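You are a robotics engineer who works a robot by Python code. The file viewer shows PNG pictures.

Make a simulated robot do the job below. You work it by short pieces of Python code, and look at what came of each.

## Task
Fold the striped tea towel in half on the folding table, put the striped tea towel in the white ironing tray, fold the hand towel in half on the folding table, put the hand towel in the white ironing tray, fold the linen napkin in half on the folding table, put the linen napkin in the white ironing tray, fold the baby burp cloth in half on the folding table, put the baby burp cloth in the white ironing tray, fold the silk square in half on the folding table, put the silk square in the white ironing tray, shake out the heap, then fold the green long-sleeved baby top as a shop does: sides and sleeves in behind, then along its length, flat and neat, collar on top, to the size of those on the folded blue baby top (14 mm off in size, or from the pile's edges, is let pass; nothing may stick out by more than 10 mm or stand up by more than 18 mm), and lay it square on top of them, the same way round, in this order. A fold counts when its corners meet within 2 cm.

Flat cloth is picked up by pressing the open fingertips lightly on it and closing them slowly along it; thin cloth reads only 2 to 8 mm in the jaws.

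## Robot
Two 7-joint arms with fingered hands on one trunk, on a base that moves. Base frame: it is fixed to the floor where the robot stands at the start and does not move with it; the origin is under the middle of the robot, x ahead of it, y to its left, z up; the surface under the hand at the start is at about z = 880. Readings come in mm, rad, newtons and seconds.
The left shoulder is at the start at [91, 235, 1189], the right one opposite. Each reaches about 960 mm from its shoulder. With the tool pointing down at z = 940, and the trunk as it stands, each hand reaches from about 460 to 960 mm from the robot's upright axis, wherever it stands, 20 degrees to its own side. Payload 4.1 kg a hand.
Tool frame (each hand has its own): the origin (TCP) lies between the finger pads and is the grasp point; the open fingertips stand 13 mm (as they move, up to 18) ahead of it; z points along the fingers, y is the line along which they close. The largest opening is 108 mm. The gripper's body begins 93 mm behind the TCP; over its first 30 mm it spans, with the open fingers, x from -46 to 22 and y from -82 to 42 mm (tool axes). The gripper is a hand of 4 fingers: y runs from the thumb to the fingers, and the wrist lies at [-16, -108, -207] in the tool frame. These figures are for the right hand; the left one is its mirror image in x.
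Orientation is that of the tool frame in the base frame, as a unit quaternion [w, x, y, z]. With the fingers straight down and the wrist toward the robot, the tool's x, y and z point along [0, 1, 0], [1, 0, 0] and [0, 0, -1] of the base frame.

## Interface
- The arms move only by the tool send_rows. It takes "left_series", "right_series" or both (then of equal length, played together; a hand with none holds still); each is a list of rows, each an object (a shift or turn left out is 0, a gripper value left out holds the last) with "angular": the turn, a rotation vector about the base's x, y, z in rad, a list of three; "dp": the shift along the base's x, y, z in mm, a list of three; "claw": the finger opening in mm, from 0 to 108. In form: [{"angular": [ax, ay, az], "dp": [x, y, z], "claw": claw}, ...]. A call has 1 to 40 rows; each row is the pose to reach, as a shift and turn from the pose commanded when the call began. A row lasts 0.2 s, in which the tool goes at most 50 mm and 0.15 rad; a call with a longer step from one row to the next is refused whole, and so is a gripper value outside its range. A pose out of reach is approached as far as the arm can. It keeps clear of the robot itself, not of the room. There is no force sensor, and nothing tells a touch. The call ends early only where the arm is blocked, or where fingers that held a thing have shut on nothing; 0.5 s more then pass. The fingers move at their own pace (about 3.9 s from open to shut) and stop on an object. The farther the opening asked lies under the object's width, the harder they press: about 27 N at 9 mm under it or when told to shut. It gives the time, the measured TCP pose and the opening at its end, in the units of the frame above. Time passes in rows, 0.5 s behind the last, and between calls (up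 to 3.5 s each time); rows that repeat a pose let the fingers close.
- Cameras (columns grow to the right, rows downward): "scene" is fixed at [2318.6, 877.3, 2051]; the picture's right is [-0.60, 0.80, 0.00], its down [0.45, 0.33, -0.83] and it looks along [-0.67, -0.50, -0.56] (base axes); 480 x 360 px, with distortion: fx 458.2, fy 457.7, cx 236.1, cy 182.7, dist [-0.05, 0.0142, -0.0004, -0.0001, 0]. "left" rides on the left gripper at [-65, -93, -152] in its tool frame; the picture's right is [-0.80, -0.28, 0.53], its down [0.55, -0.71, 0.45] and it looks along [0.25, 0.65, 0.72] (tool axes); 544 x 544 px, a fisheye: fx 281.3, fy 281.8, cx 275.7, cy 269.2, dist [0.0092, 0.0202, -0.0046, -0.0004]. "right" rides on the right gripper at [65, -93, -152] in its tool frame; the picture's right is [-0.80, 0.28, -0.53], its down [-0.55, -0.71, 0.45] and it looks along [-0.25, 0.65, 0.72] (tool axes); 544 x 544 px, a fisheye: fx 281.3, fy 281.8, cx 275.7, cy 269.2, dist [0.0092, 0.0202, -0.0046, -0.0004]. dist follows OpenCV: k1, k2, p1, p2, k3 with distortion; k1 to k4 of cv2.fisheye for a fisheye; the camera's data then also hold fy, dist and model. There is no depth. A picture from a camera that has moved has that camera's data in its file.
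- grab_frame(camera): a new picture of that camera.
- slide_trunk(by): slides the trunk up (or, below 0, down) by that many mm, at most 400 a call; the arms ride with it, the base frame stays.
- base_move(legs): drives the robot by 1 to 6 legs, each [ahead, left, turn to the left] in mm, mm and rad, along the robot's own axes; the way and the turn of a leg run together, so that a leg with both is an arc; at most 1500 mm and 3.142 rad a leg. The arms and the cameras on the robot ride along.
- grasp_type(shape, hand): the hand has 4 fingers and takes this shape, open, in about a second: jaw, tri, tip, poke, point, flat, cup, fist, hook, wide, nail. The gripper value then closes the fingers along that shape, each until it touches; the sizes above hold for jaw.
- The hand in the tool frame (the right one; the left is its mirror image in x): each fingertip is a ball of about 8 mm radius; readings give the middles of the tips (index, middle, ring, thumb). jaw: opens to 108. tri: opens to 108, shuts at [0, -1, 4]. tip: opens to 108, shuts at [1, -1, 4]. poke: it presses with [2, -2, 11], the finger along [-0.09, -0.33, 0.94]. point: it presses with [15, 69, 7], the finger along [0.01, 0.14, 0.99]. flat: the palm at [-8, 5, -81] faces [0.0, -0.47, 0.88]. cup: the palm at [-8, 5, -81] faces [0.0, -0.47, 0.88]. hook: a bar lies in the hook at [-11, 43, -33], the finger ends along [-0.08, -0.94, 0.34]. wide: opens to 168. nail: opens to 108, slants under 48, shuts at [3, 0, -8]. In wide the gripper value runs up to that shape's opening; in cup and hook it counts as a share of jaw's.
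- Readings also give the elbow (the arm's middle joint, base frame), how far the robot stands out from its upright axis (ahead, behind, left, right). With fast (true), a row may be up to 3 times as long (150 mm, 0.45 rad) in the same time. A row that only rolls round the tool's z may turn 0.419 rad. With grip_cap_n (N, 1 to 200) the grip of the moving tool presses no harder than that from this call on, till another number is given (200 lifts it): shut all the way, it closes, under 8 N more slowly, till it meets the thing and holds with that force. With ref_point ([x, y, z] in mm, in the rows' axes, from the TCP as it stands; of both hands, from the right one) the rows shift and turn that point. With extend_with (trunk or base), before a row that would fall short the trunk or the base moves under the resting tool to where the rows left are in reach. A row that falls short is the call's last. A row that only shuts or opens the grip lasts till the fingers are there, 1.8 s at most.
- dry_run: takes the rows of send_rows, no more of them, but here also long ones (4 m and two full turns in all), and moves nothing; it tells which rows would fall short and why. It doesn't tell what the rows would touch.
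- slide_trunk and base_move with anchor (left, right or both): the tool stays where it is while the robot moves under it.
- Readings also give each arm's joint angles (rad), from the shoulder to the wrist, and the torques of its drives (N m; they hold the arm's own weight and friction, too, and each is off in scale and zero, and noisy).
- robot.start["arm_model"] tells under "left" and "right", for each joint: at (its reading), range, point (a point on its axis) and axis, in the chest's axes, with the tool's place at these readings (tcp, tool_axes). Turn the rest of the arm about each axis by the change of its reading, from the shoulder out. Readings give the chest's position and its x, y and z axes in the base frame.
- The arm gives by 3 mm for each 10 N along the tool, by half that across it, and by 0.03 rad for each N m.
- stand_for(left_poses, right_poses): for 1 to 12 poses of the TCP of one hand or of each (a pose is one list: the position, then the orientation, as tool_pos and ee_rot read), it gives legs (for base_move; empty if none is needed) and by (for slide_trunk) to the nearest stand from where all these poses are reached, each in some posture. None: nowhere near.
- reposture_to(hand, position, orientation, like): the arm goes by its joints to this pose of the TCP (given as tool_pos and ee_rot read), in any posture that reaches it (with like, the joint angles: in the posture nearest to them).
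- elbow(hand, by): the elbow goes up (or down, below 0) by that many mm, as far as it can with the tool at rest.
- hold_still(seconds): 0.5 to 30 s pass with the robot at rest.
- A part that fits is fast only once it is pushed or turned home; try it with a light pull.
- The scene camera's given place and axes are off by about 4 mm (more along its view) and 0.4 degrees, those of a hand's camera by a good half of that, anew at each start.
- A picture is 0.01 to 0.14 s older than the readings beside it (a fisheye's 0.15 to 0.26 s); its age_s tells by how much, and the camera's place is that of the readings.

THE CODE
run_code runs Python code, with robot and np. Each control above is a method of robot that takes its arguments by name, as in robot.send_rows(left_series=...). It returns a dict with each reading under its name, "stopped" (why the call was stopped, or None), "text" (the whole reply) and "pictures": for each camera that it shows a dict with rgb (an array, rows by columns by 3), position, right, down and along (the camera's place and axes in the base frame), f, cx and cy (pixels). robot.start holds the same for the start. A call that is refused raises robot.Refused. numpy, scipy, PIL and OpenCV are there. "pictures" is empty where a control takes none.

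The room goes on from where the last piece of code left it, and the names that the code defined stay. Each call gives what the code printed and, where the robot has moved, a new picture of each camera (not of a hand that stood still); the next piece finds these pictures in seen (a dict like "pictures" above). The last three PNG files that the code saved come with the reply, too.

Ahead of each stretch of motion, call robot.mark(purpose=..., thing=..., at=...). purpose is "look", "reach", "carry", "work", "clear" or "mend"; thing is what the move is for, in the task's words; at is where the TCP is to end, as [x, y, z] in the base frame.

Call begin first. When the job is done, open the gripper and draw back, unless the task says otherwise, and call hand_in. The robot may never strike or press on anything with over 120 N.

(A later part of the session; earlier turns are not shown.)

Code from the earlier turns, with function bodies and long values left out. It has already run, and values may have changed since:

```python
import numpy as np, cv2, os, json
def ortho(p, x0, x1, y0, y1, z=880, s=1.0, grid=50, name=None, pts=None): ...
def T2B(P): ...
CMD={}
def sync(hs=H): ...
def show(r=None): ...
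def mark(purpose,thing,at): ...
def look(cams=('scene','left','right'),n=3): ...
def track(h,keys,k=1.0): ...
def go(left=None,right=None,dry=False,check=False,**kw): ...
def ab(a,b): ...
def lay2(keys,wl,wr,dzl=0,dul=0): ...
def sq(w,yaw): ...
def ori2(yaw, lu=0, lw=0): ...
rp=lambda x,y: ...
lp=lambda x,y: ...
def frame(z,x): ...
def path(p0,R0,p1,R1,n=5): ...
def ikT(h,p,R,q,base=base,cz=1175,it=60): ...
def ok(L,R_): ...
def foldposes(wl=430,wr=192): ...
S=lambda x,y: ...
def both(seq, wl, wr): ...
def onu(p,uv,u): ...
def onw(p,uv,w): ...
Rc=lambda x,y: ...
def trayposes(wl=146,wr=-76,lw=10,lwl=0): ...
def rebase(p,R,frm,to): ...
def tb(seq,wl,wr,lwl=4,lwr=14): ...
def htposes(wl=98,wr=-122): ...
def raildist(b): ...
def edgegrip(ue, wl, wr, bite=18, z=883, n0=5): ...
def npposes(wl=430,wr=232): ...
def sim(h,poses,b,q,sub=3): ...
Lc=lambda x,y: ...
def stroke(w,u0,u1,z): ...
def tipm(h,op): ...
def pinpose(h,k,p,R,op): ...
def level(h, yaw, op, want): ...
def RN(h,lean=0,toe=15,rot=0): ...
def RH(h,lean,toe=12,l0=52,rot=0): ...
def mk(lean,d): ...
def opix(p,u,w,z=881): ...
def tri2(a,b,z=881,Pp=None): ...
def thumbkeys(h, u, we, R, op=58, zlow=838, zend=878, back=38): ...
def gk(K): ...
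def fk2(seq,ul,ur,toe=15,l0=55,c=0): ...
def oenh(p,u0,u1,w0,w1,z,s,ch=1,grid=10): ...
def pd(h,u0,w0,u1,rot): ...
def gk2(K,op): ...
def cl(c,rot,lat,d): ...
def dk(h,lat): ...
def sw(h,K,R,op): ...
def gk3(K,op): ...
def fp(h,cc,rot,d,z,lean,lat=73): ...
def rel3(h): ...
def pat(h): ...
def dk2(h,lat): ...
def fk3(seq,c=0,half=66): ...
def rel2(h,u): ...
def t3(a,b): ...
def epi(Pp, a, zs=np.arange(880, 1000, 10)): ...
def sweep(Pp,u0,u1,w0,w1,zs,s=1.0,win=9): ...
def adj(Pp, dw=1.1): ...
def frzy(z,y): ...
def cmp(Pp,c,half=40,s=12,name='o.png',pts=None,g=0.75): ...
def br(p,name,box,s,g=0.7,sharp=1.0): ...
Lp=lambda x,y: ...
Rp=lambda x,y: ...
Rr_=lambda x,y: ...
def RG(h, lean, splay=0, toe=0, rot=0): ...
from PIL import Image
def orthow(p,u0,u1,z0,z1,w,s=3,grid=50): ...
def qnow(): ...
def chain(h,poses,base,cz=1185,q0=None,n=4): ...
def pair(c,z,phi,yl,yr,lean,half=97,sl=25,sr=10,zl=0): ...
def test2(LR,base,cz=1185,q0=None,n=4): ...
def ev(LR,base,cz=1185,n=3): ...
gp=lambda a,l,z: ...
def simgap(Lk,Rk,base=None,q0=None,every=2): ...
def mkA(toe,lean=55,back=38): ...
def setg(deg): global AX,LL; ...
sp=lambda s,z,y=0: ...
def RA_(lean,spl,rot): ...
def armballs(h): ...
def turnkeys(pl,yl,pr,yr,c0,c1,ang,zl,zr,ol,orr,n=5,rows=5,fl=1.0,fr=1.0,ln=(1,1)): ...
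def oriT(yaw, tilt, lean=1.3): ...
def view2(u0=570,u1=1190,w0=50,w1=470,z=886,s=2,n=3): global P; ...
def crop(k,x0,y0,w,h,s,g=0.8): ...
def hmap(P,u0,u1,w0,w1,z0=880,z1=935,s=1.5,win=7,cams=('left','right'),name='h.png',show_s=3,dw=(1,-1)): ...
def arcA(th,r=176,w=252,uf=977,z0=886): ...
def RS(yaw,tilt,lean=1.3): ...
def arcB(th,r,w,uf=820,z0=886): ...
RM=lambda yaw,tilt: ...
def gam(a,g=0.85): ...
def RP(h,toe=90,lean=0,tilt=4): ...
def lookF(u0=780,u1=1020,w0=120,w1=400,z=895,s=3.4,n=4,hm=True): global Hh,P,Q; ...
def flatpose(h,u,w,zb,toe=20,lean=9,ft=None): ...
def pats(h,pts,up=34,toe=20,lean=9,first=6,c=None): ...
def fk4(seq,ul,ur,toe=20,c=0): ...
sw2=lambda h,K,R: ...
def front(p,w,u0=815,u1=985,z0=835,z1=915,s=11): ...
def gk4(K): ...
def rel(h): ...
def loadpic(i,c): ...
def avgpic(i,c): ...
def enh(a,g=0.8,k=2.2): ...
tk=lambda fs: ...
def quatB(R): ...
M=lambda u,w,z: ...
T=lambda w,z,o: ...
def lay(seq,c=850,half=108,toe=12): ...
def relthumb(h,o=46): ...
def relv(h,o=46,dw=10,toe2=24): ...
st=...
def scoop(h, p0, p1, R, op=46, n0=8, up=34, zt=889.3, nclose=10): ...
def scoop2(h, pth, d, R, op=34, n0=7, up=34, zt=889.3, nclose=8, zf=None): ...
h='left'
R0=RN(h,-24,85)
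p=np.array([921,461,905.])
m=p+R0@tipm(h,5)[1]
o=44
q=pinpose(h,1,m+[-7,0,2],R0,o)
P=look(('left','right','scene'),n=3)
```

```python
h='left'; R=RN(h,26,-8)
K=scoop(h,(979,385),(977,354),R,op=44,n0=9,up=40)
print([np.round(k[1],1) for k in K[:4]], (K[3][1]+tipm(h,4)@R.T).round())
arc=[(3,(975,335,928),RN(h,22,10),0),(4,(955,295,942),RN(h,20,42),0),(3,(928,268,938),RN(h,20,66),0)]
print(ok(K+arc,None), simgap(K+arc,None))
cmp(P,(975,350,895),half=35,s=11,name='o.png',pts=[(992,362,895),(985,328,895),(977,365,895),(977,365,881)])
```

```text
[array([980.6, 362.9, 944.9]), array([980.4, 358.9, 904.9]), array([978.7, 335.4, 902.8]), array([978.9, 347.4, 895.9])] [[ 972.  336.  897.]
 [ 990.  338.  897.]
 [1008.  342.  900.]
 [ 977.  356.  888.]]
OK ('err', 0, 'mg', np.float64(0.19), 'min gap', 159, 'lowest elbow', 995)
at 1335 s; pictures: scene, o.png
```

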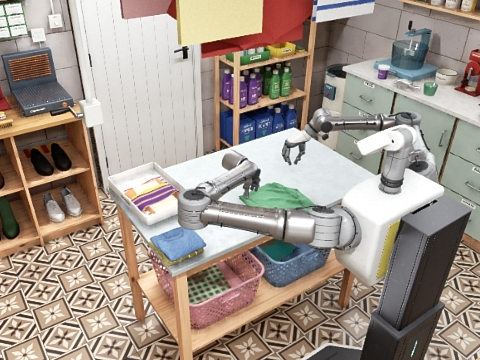

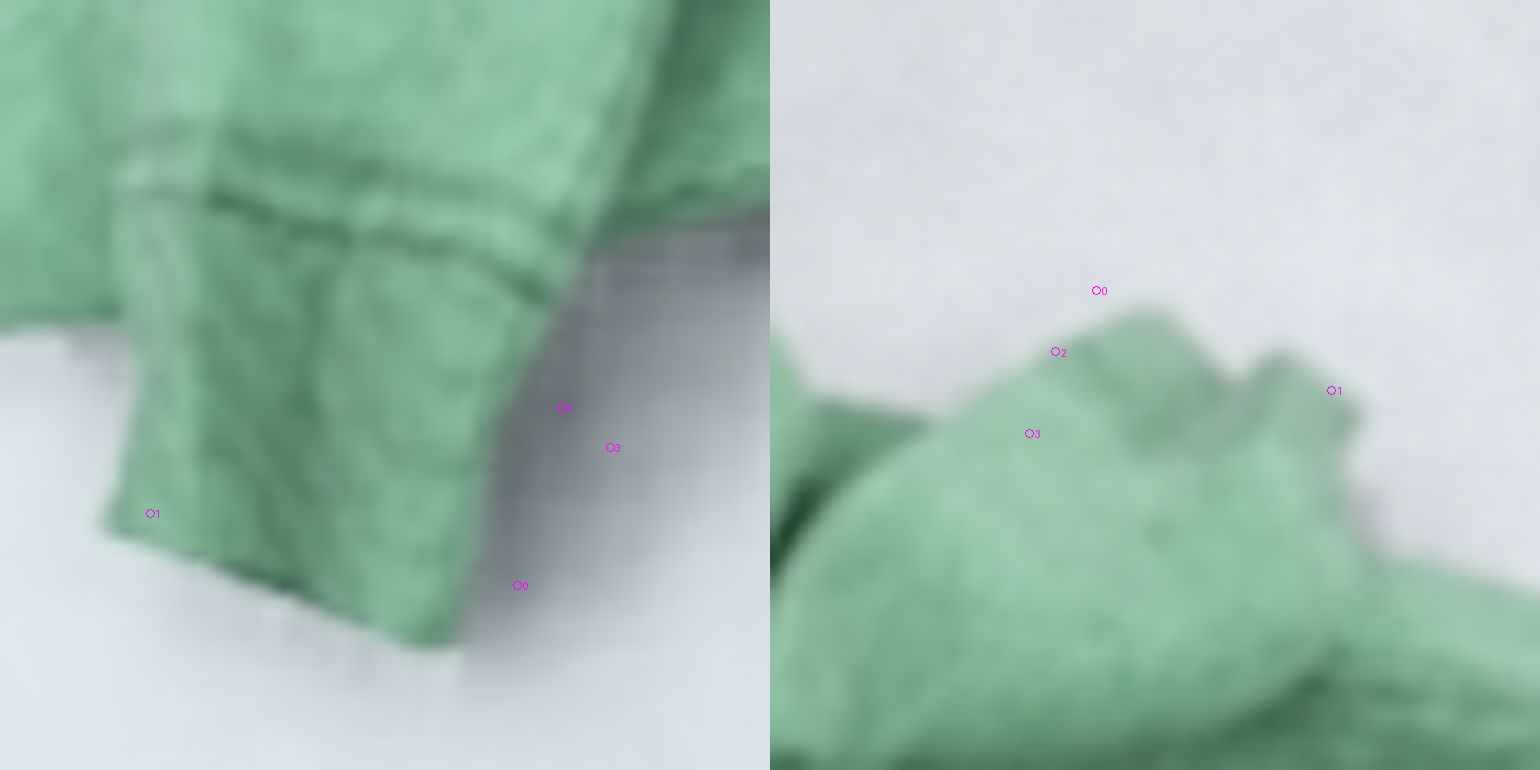

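```python
K=scoop(h,(980,381),(978,352),R,op=44,n0=9,up=40)
mark('reach','green baby top, cuff',K[3][1])
r=go(K,None,check=True,grip_cap_n=10)
print(st['left_elbow'] if 'left_elbow' in st else [k for k in st if 'elbow' in k])
if r and st['left_opening']>1.5:
    mark('work','green baby top, sleeve laid down the back',(928,268,938))
    r=go(arc,None,check=True)
P=look(('left','right'),n=3)
Image.fromarray(gam(np.hstack([ortho(P[k],720,1020,180,540,898,2.2,grid=20) for k in('left','right')]))).save('a.png')
cmp(P,(915,380,905),half=105,s=3.9,name='o.png')
```

```text
t 1341.2 stopped None base [881.1 951.1 -90.1] chest z 1191.3
  left [979.9 345.7 895.1] off cmd [ 0.   0.3 -0.8] rot 0.006 open 3.2 q [ 0.83  0.69 -1.33  2.15 -0.15 -1.7   1.66]
  right [ 702.7  267.4 1005.3] off cmd [-0.8  0.6  0. ] rot 0.003 open 11.3 q [ 1.32  1.13 -1.21  1.81  1.72 -0.83 -0.17]
[1421.0, 146.0, 1003.0]
t 1343.9 stopped None base [881.1 951.1 -90.1] chest z 1186.4
  left [928.5 268.  938.3] off cmd [ 0.5 -0.   0.3] rot 0.006 open 2.7 q [ 1.57  0.94 -1.94  1.79  0.94  0.07  0.65]
  right [ 702.4  267.4 1005.3] off cmd [-1.1  0.6  0. ] rot 0.003 open 11.3 q [ 1.32  1.13 -1.21  1.81  1.72 -0.84 -0.16]
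at 1344 s; pictures: scene, left, a.png, o.png
```

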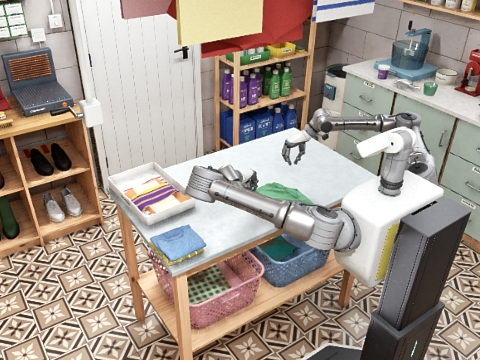

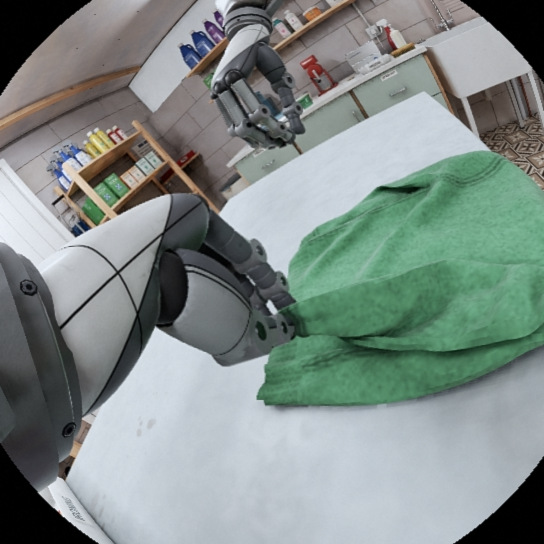

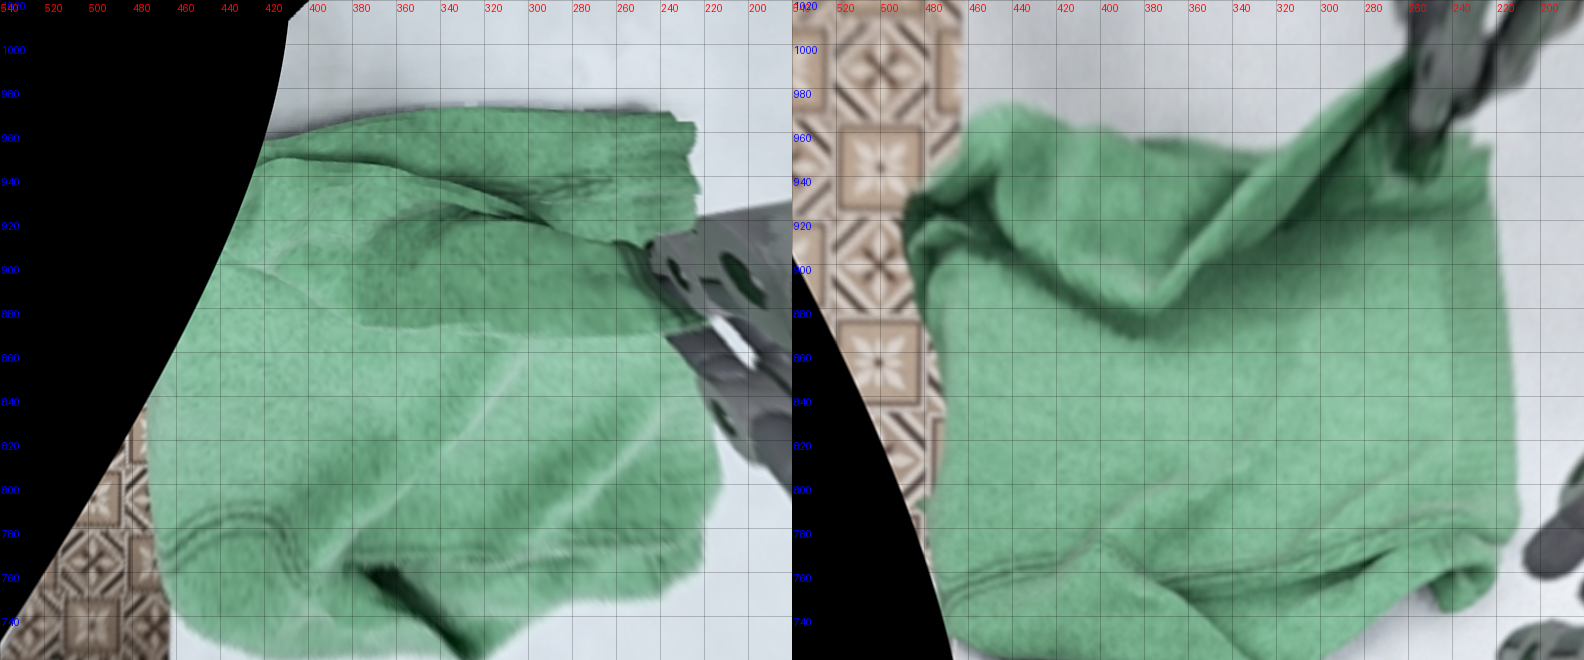

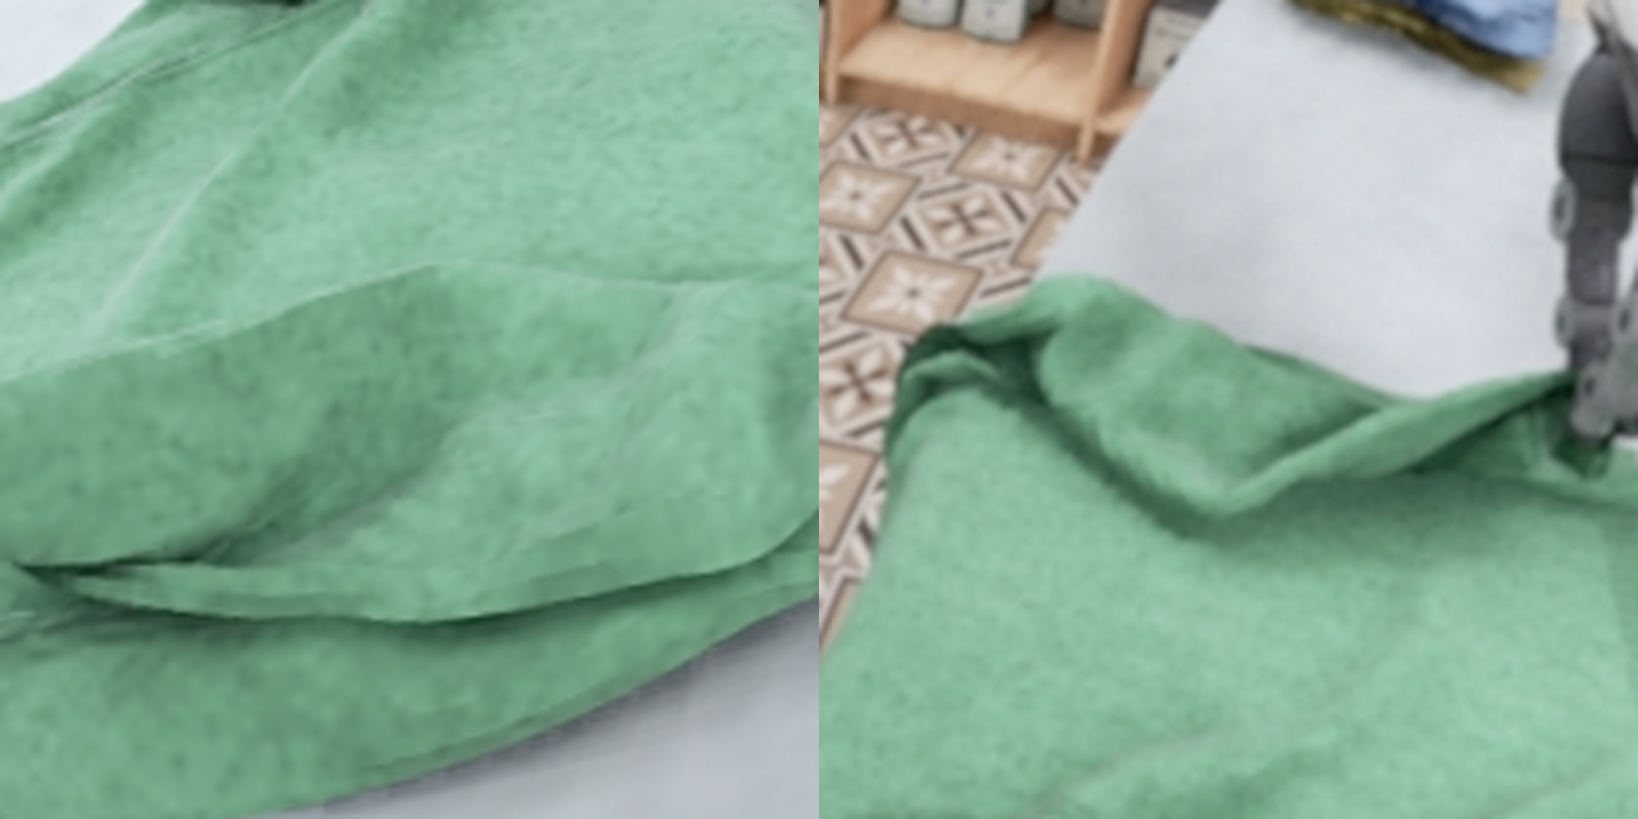

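```python
K=[(3,(924,254,922),RN(h,6,72),0),(3,(905,247,910),RN(h,-10,78),0),(3,(890,245,901),RN(h,-22,80),0)]
print(ok(K,None), simgap(K,None))
mark('work','green baby top, sleeve laid down the back',K[-1][1])
r=go(K,None,check=True)
P=look(('left','right'),n=3)
Image.fromarray(gam(np.hstack([ortho(P[k],720,1020,180,540,898,2.2,grid=20) for k in('left','right')]))).save('a.png')
cmp(P,(905,320,900),half=105,s=3.9,name='o.png')
```

```text
OK ('err', 0, 'mg', np.float64(0.25), 'min gap', 77, 'lowest elbow', 1222)
t 1346.5 stopped None base [881.1 951.1 -90.1] chest z 1186.3
  left [889.8 245.2 900.4] off cmd [-0.2  0.2 -0.6] rot 0.007 open 2.8 q [ 1.9   0.31 -2.57  1.02 -0.01  0.78  1.92]
  right [ 702.4  267.4 1005.4] off cmd [-1.   0.6  0.1] rot 0.003 open 11.3 q [ 1.32  1.13 -1.21  1.81  1.72 -0.84 -0.16]
at 1347 s; pictures: scene, left, a.png, o.png
```

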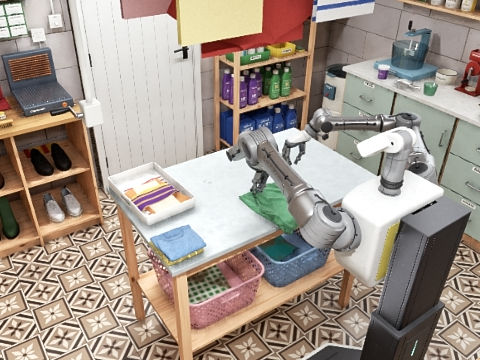

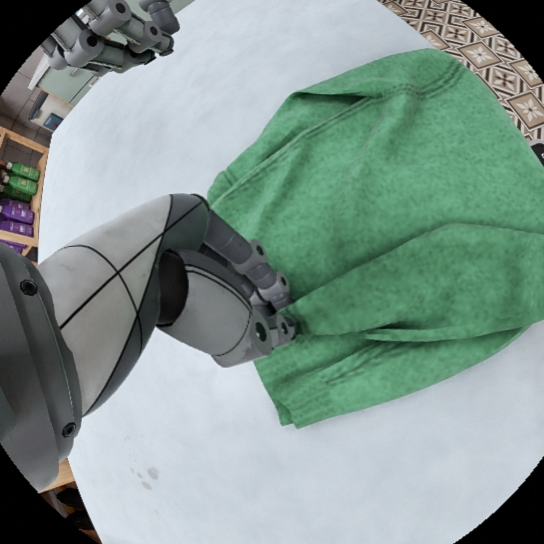

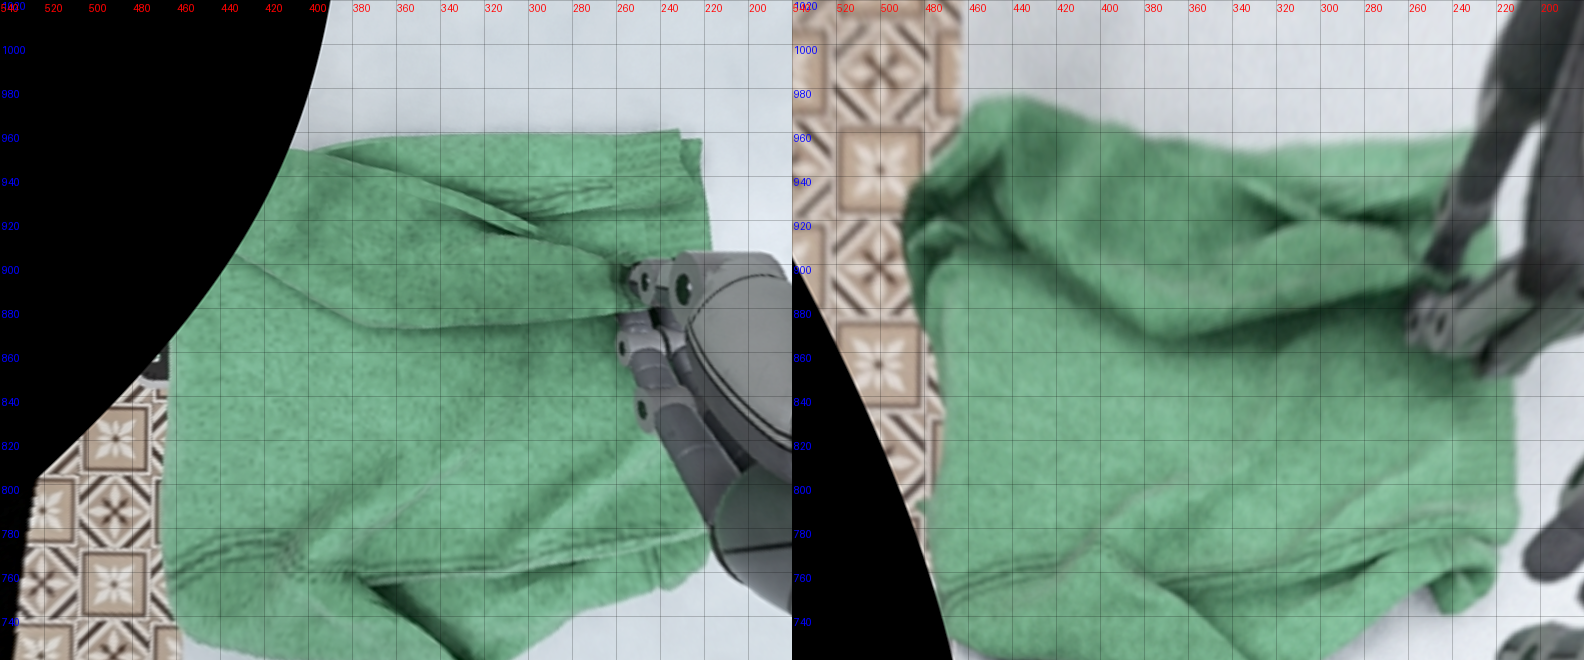

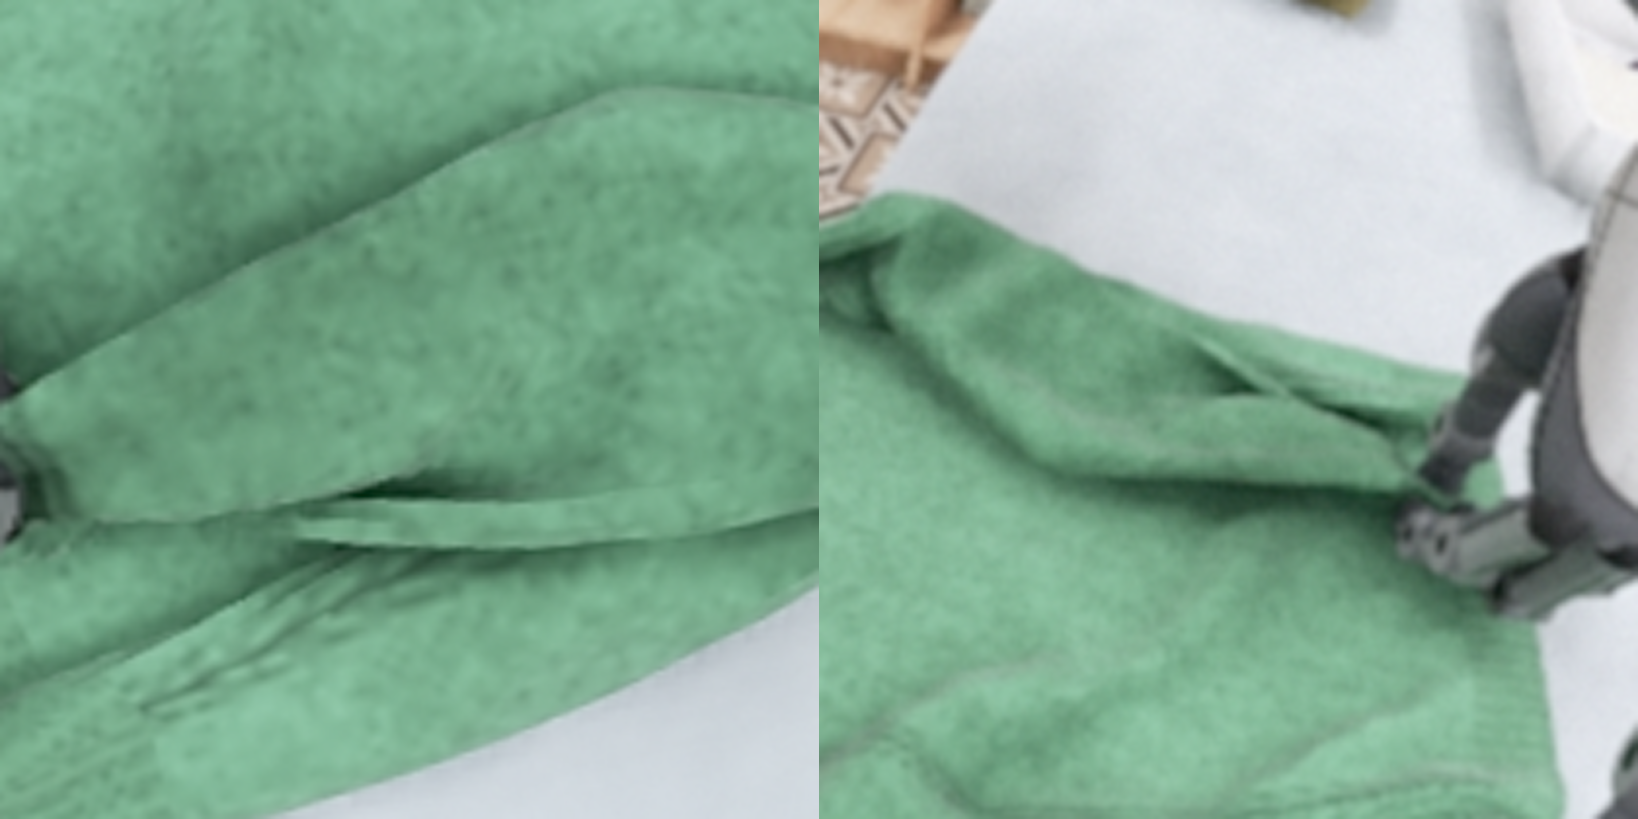

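```python
h='left'; p,R0=CMD[h]; m=p+R0@tipm(h,3)[1]; o=42
q=pinpose(h,1,m+[-8,0,2],R0,o)
mark('clear','green baby top',(1020,280,1005))
r=go([(7,q,R0,o),(1,None,None,o),(4,q+[14,0,70],RN(h,-14,78),o)],None,check=True)
LIKE=[1.45,1.0,-1.4,1.55,1.85,-0.75,-0.3]
st=robot.reposture_to(hand='left',position=list(T2B((1020,280,1005))),orientation=list(quatB(RN('left',3,62))),like=LIKE); sync(); show()
P=look(('left','right','scene'),n=3)
Image.fromarray(gam(np.hstack([ortho(P[k],680,1000,180,540,892,2.2,grid=20) for k in('left','right')]))).save('a.png')
Hh,Q=hmap(P,690,990,190,490,z0=880,z1=930,show_s=3.6)
cmp(P,(760,300,895),half=90,s=4.5,name='o.png')
```

```text
t 1350.6 stopped None base [881.1 951.1 -90.1] chest z 1185.5
  left [914.7 248.8 979.9] off cmd [ 0.9  0.7 -0.4] rot 0.003 open 40.6 q [ 1.88  0.59 -2.22  1.13 -0.36  0.82  2.08]
  right [ 702.4  267.3 1005.2] off cmd [-1.1  0.5 -0.1] rot 0.003 open 11.3 q [ 1.32  1.13 -1.21  1.81  1.72 -0.84 -0.16]
t 1354.2 stopped None base [881.1 951.1 -90.1] chest z 1189.1
  left [1019.6  279.9 1005.1] off cmd [0. 0. 0.] rot 0.000 open 40.9 q [ 1.28  1.07 -1.15  1.87  1.6  -0.87 -0.03]
  right [ 703.2  267.3 1005.4] off cmd [0. 0. 0.] rot 0.000 open 11.3 q [ 1.32  1.13 -1.21  1.81  1.72 -0.84 -0.16]
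at 1354 s; pictures: scene, left, a.png, h.png, o.png
```

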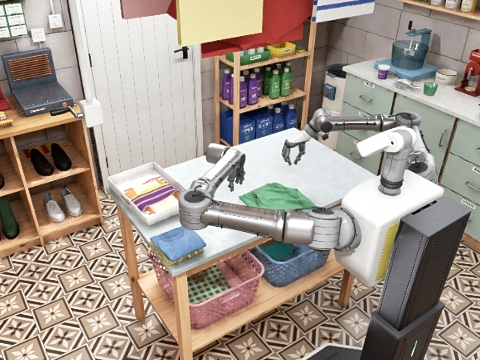

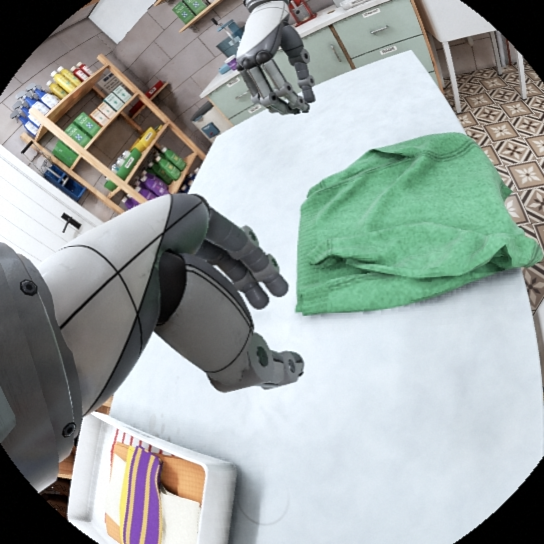

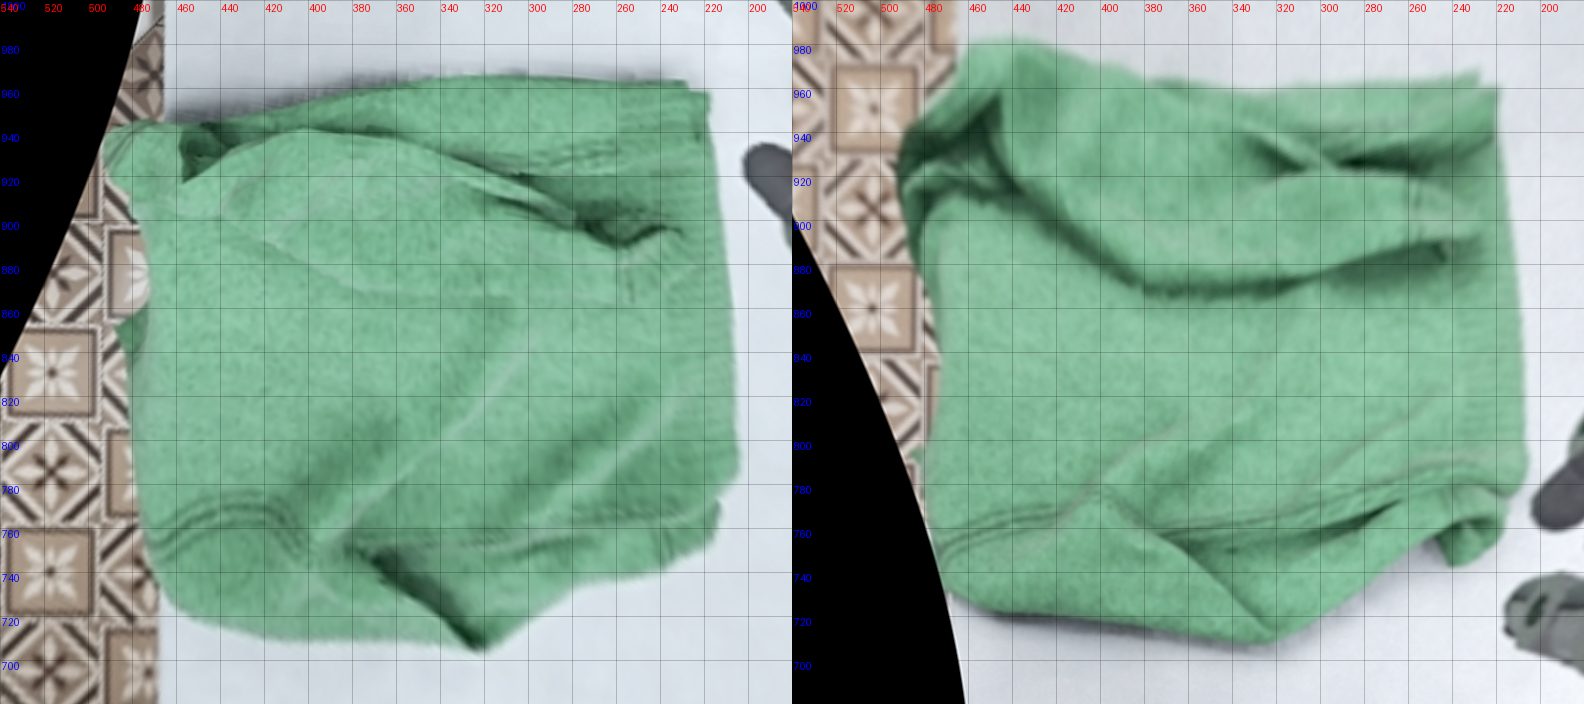

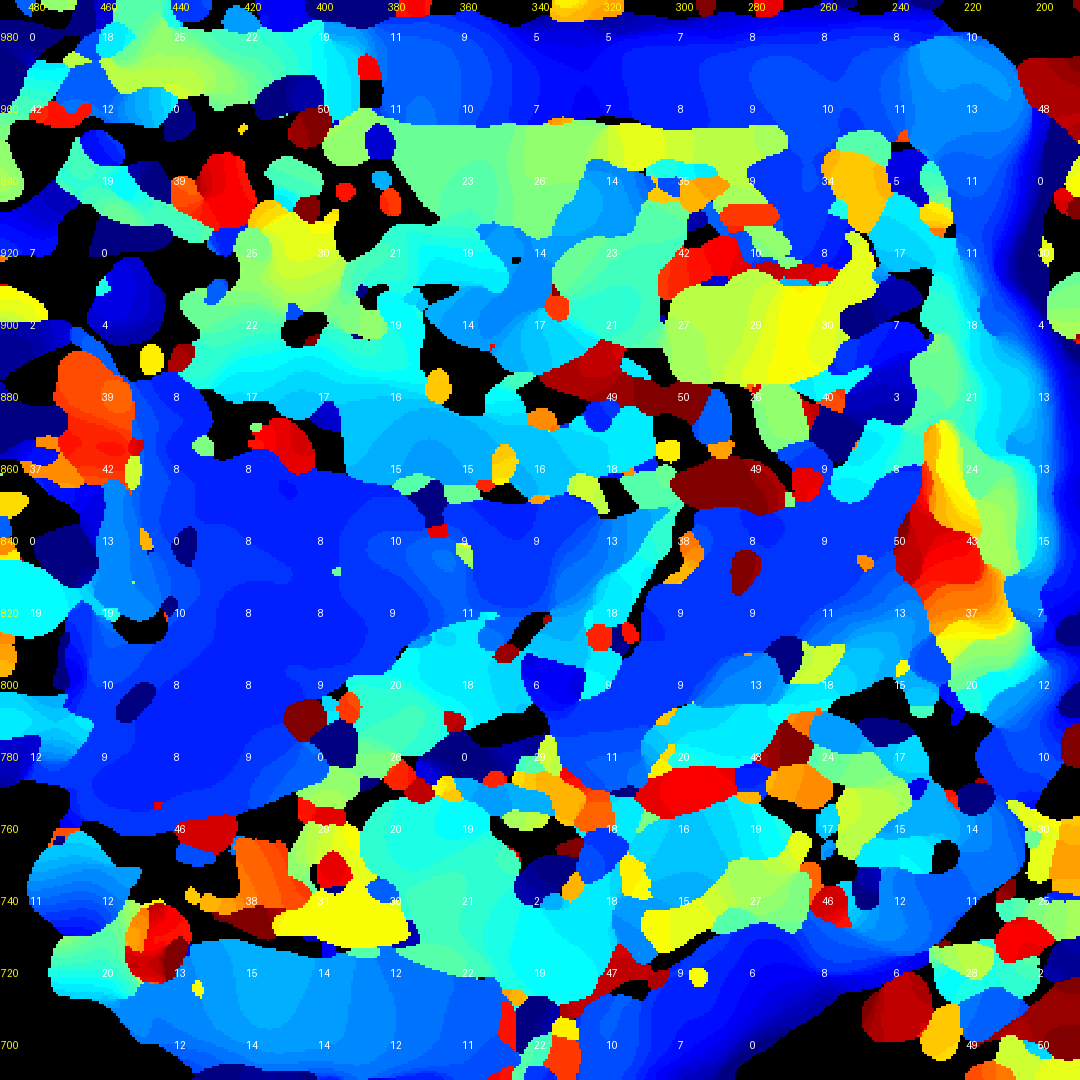

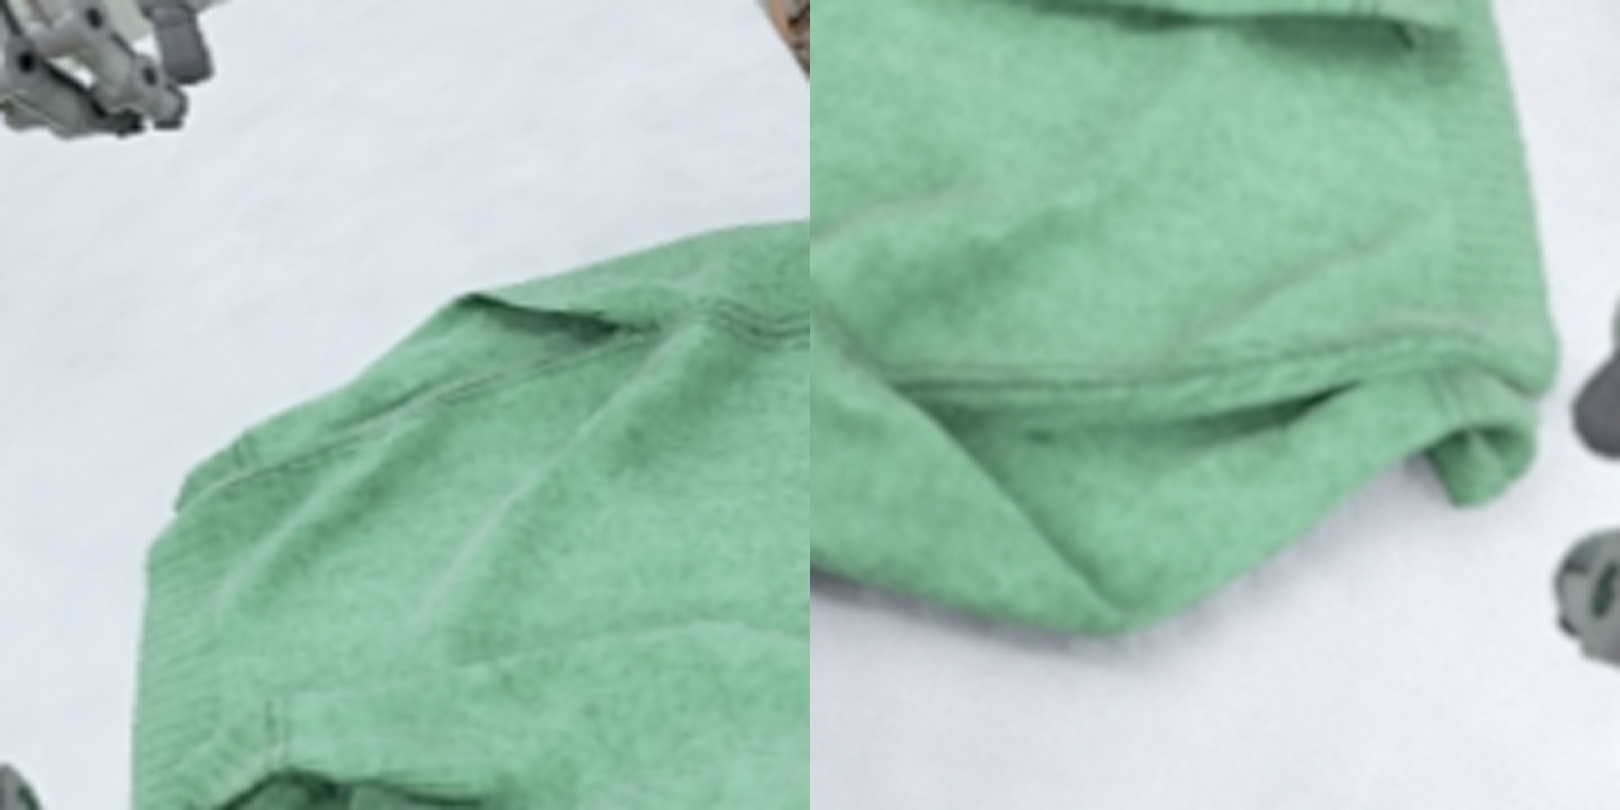

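```python
h='right'; R=RN(h,22,85); o=50
a=pinpose(h,3,(697,417,889.6),R,o); e=pinpose(h,3,(724,418,889.6),R,4)
print(a.round(1),e.round(1),(a+tipm(h,o)@R.T).round(),(e+tipm(h,6)@R.T).round())
K=[(7,a+[-3,0,38],R,o),(3,a,None,o),(10,e,None,0),(3,None,None,0)]
arc=[(3,(745,419,928),RN(h,18,85),0),(3,(778,421,955),RN(h,8,85),0),(3,(820,423,958),RN(h,-5,85),0),(3,(850,425,936),RN(h,-18,85),0),(2,(862,426,912),RN(h,-25,85),0)]
print(ok(None,K+arc), simgap(None,K+arc))
mark('reach','green baby top, other sleeve',e)
r=go(None,K,check=True,grip_cap_n=12)
P=look(('left','right'),n=2); cmp(P,(735,415,900),half=60,s=7,name='o.png')
```

```text
[726.8 417.1 904.3] [732.9 416.5 896.4] [[759. 423. 913.]
 [758. 404. 913.]
 [755. 387. 917.]
 [697. 417. 890.]] [[745. 424. 897.]
 [744. 406. 897.]
 [741. 388. 901.]
 [723. 418. 889.]]
OK ('err', 0, 'mg', np.float64(0.33), 'min gap', 113, 'lowest elbow', 1122)
t 1359.7 stopped None base [881.1 951.1 -90.1] chest z 1187.3
  left [1019.5  279.8 1005.1] off cmd [-0.1 -0.   0. ] rot 0.000 open 40.9 q [ 1.29  1.07 -1.16  1.86  1.6  -0.87 -0.03]
  right [732.7 416.1 897.1] off cmd [-0.2 -0.4  0.7] rot 0.007 open 11.5 q [ 0.85  1.21 -1.    2.06  2.08 -0.64 -0.89]
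at 1360 s; pictures: scene, right, o.png
```

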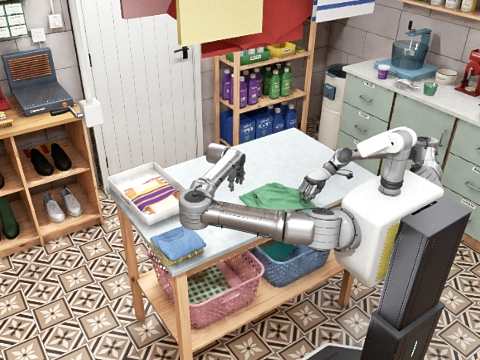

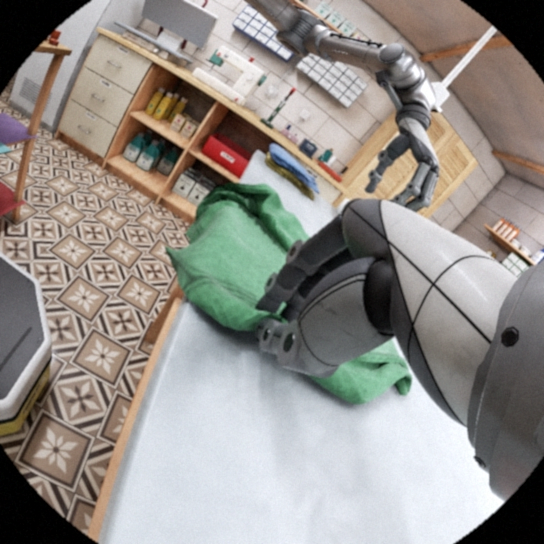

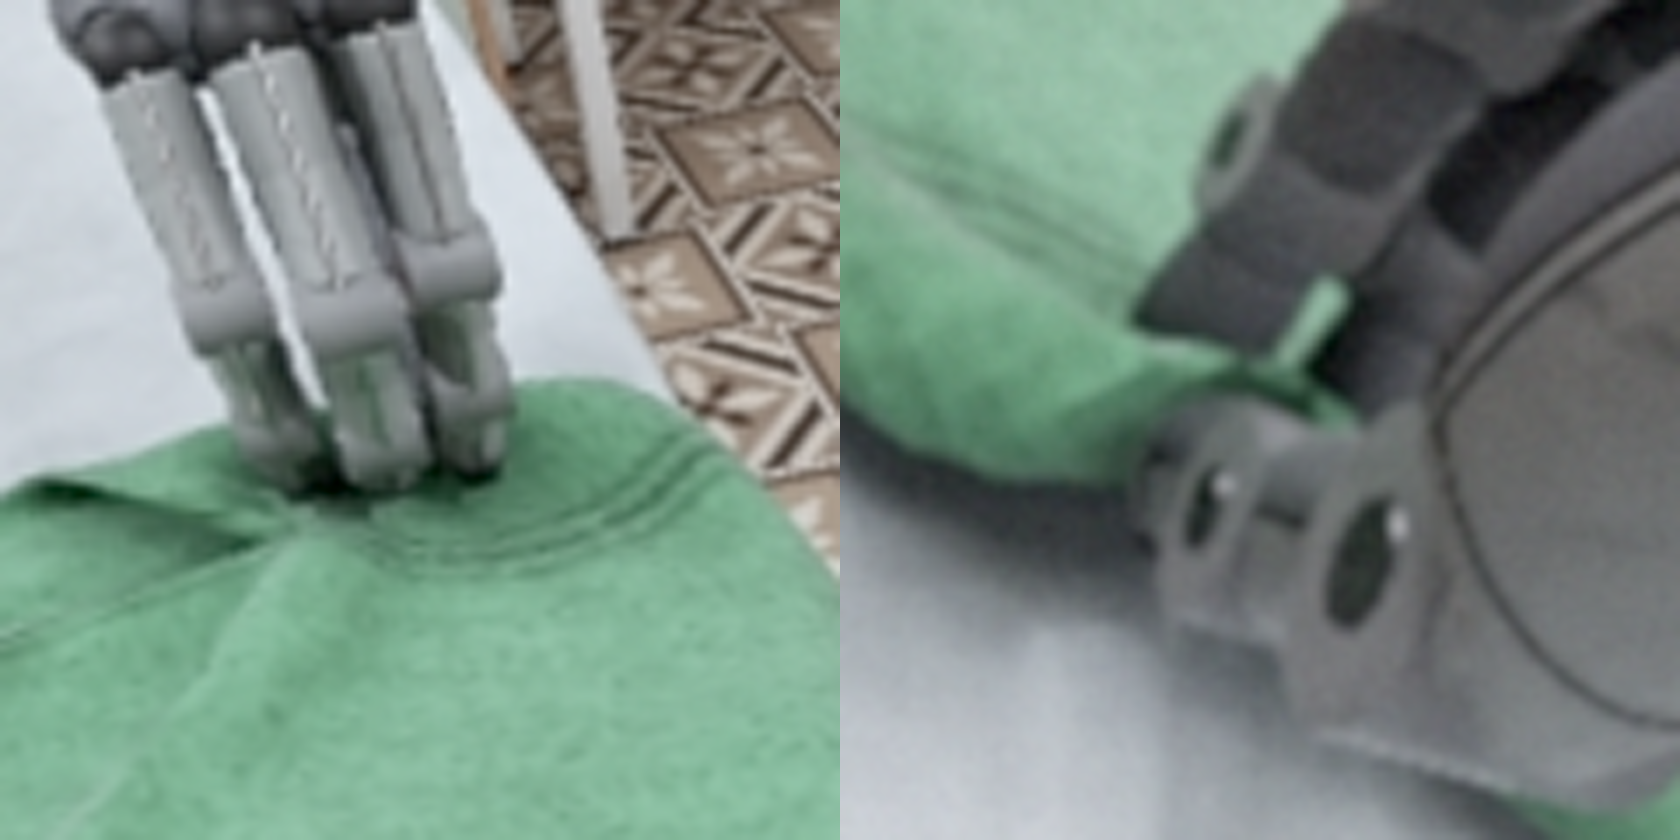

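```python
mark('work','green baby top, second side fold',(838,424,938))
r=go(None,[(3,(744,418,925),RN(h,18,85),0),(3,(775,420,950),RN(h,8,85),0),(3,(812,422,953),RN(h,-5,85),0),(2,(838,424,938),RN(h,-16,85),0)],check=True)
P=look(('left','right'),n=2)
cmp(P,(820,370,905),half=120,s=3.4,name='o.png')
Image.fromarray(gam(np.hstack([ortho(P[k],680,1000,180,540,890,2.2,grid=20) for k in('left','right')]))).save('a.png')
```

```text
t 1362.4 stopped None base [881.1 951.1 -90.1] chest z 1183.9
  left [1020.6  279.7 1004.9] off cmd [ 1.  -0.2 -0.2] rot 0.000 open 40.9 q [ 1.29  1.07 -1.15  1.87  1.61 -0.88 -0.03]
  right [839.3 423.6 938.1] off cmd [ 1.3 -0.4  0.1] rot 0.008 open 6.6 q [ 1.44  0.86 -1.39  2.12  1.51 -1.06  0.07]
at 1363 s; pictures: scene, right, o.png, a.png
```

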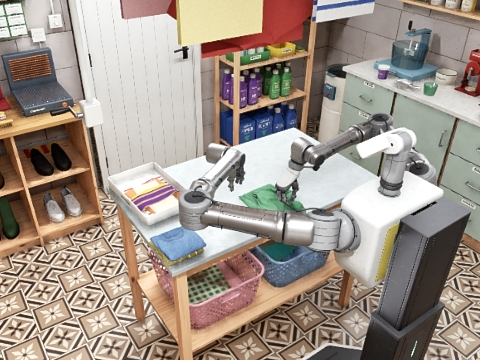

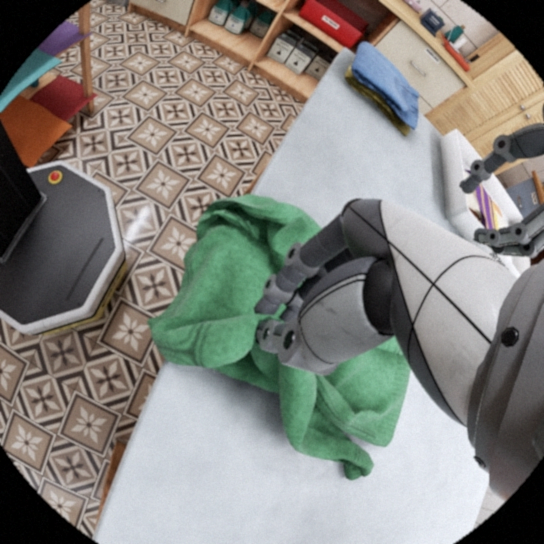

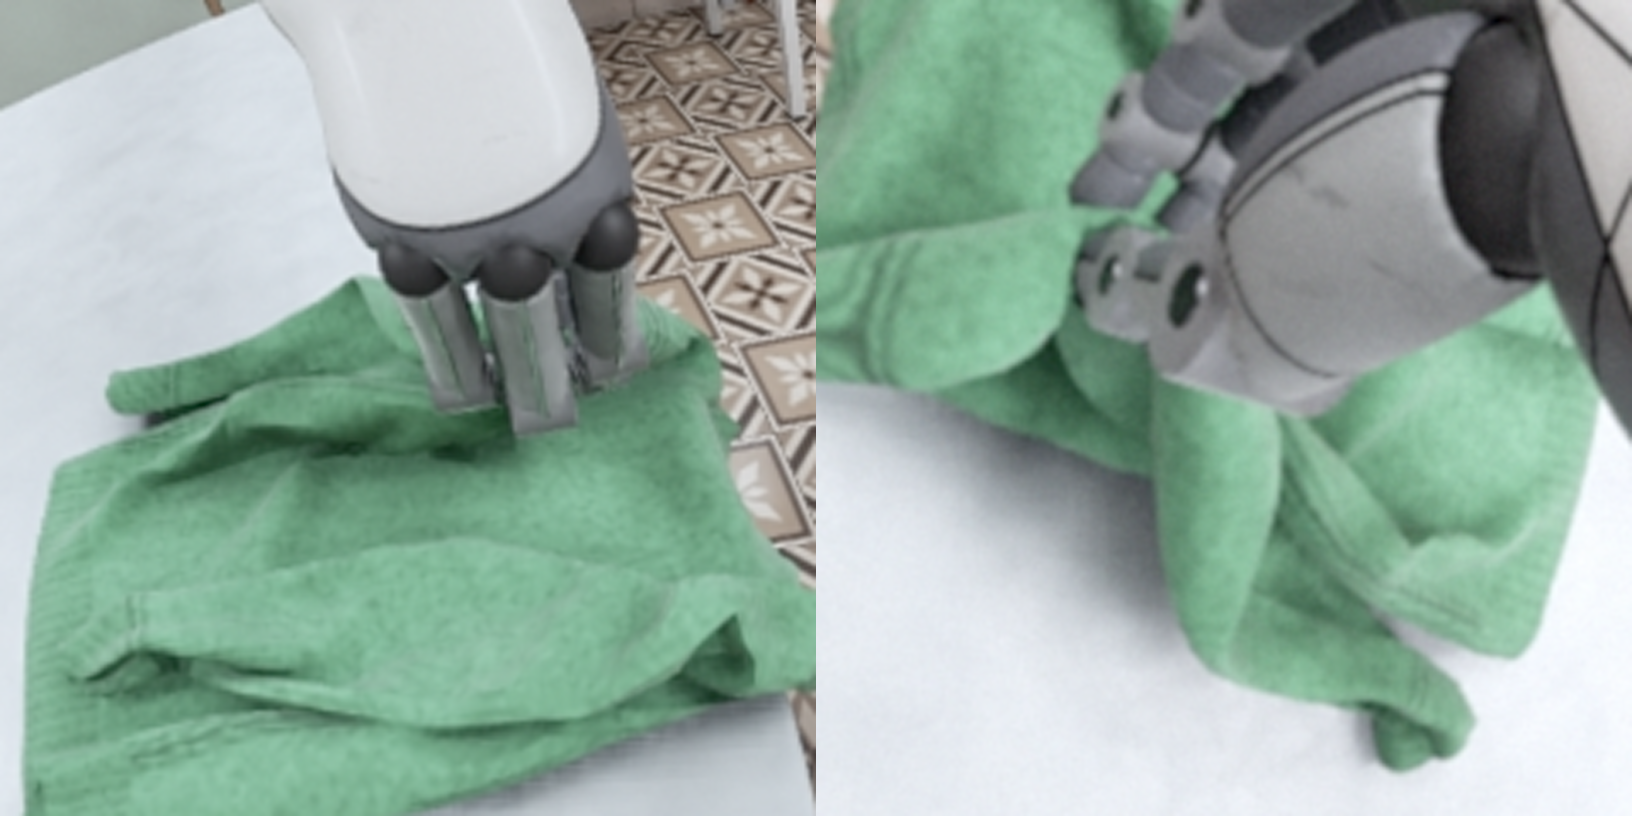

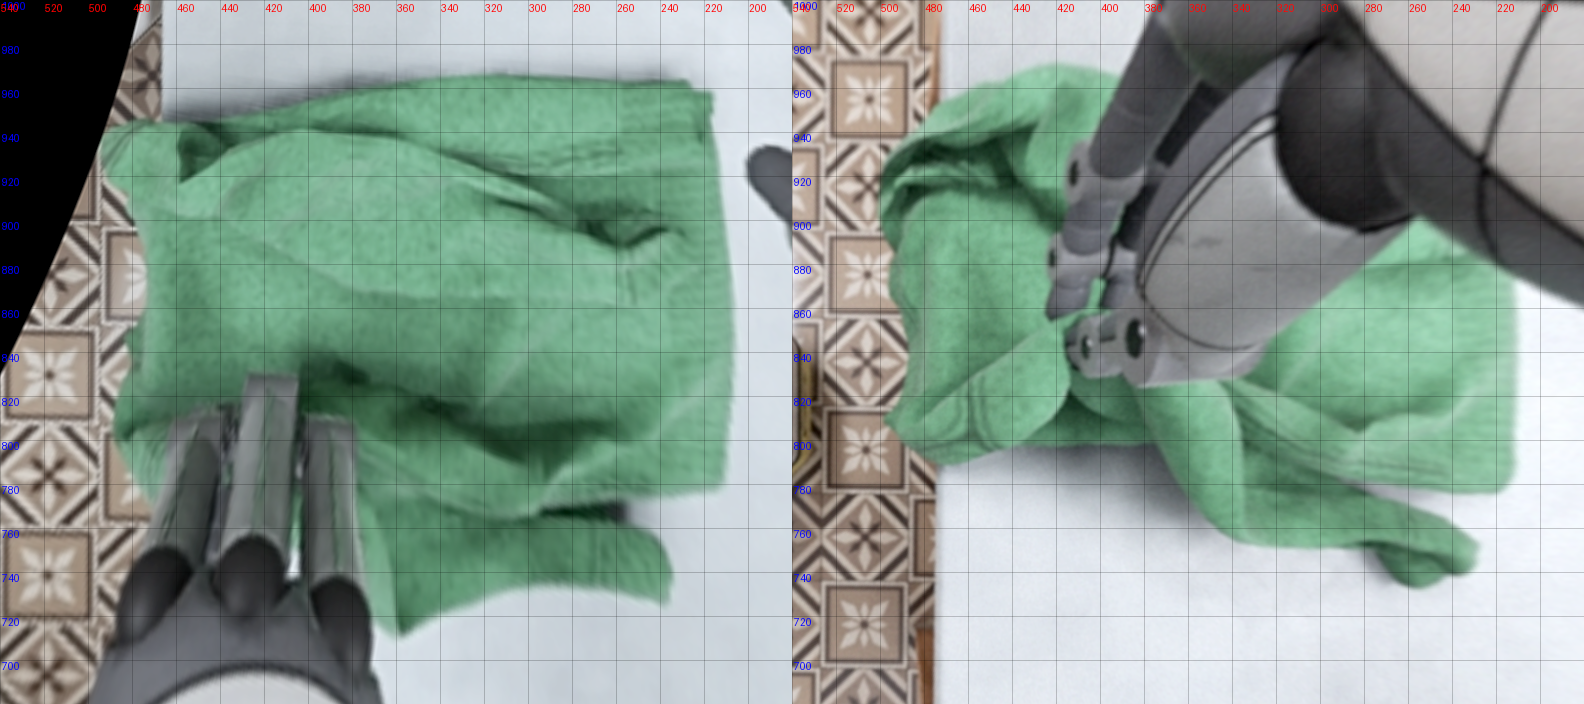

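```python
mark('work','green baby top, second side fold',(861,427,909))
r=go(None,[(2,(858,426,924),RN(h,-24,85),0),(2,(862,427,908),RN(h,-28,85),0)],check=True)
P=look(('left','right'),n=2)
cmp(P,(820,370,900),half=120,s=3.4,name='o.png')
Image.fromarray(gam(np.hstack([ortho(P[k],680,1000,180,540,890,2.2,grid=20) for k in('left','right')]))).save('a.png')
```

```text
t 1364.1 stopped None base [881.1 951.1 -90.1] chest z 1183.9
  left [1020.5  279.9 1005.1] off cmd [0.9 0.  0. ] rot 0.002 open 40.9 q [ 1.29  1.07 -1.15  1.87  1.61 -0.88 -0.03]
  right [863.1 427.3 908.5] off cmd [1.1 0.3 0.5] rot 0.004 open 6.9 q [ 1.5   0.68 -1.48  2.01  1.49 -1.2   0.15]
at 1364 s; pictures: scene, right, o.png, a.png
```

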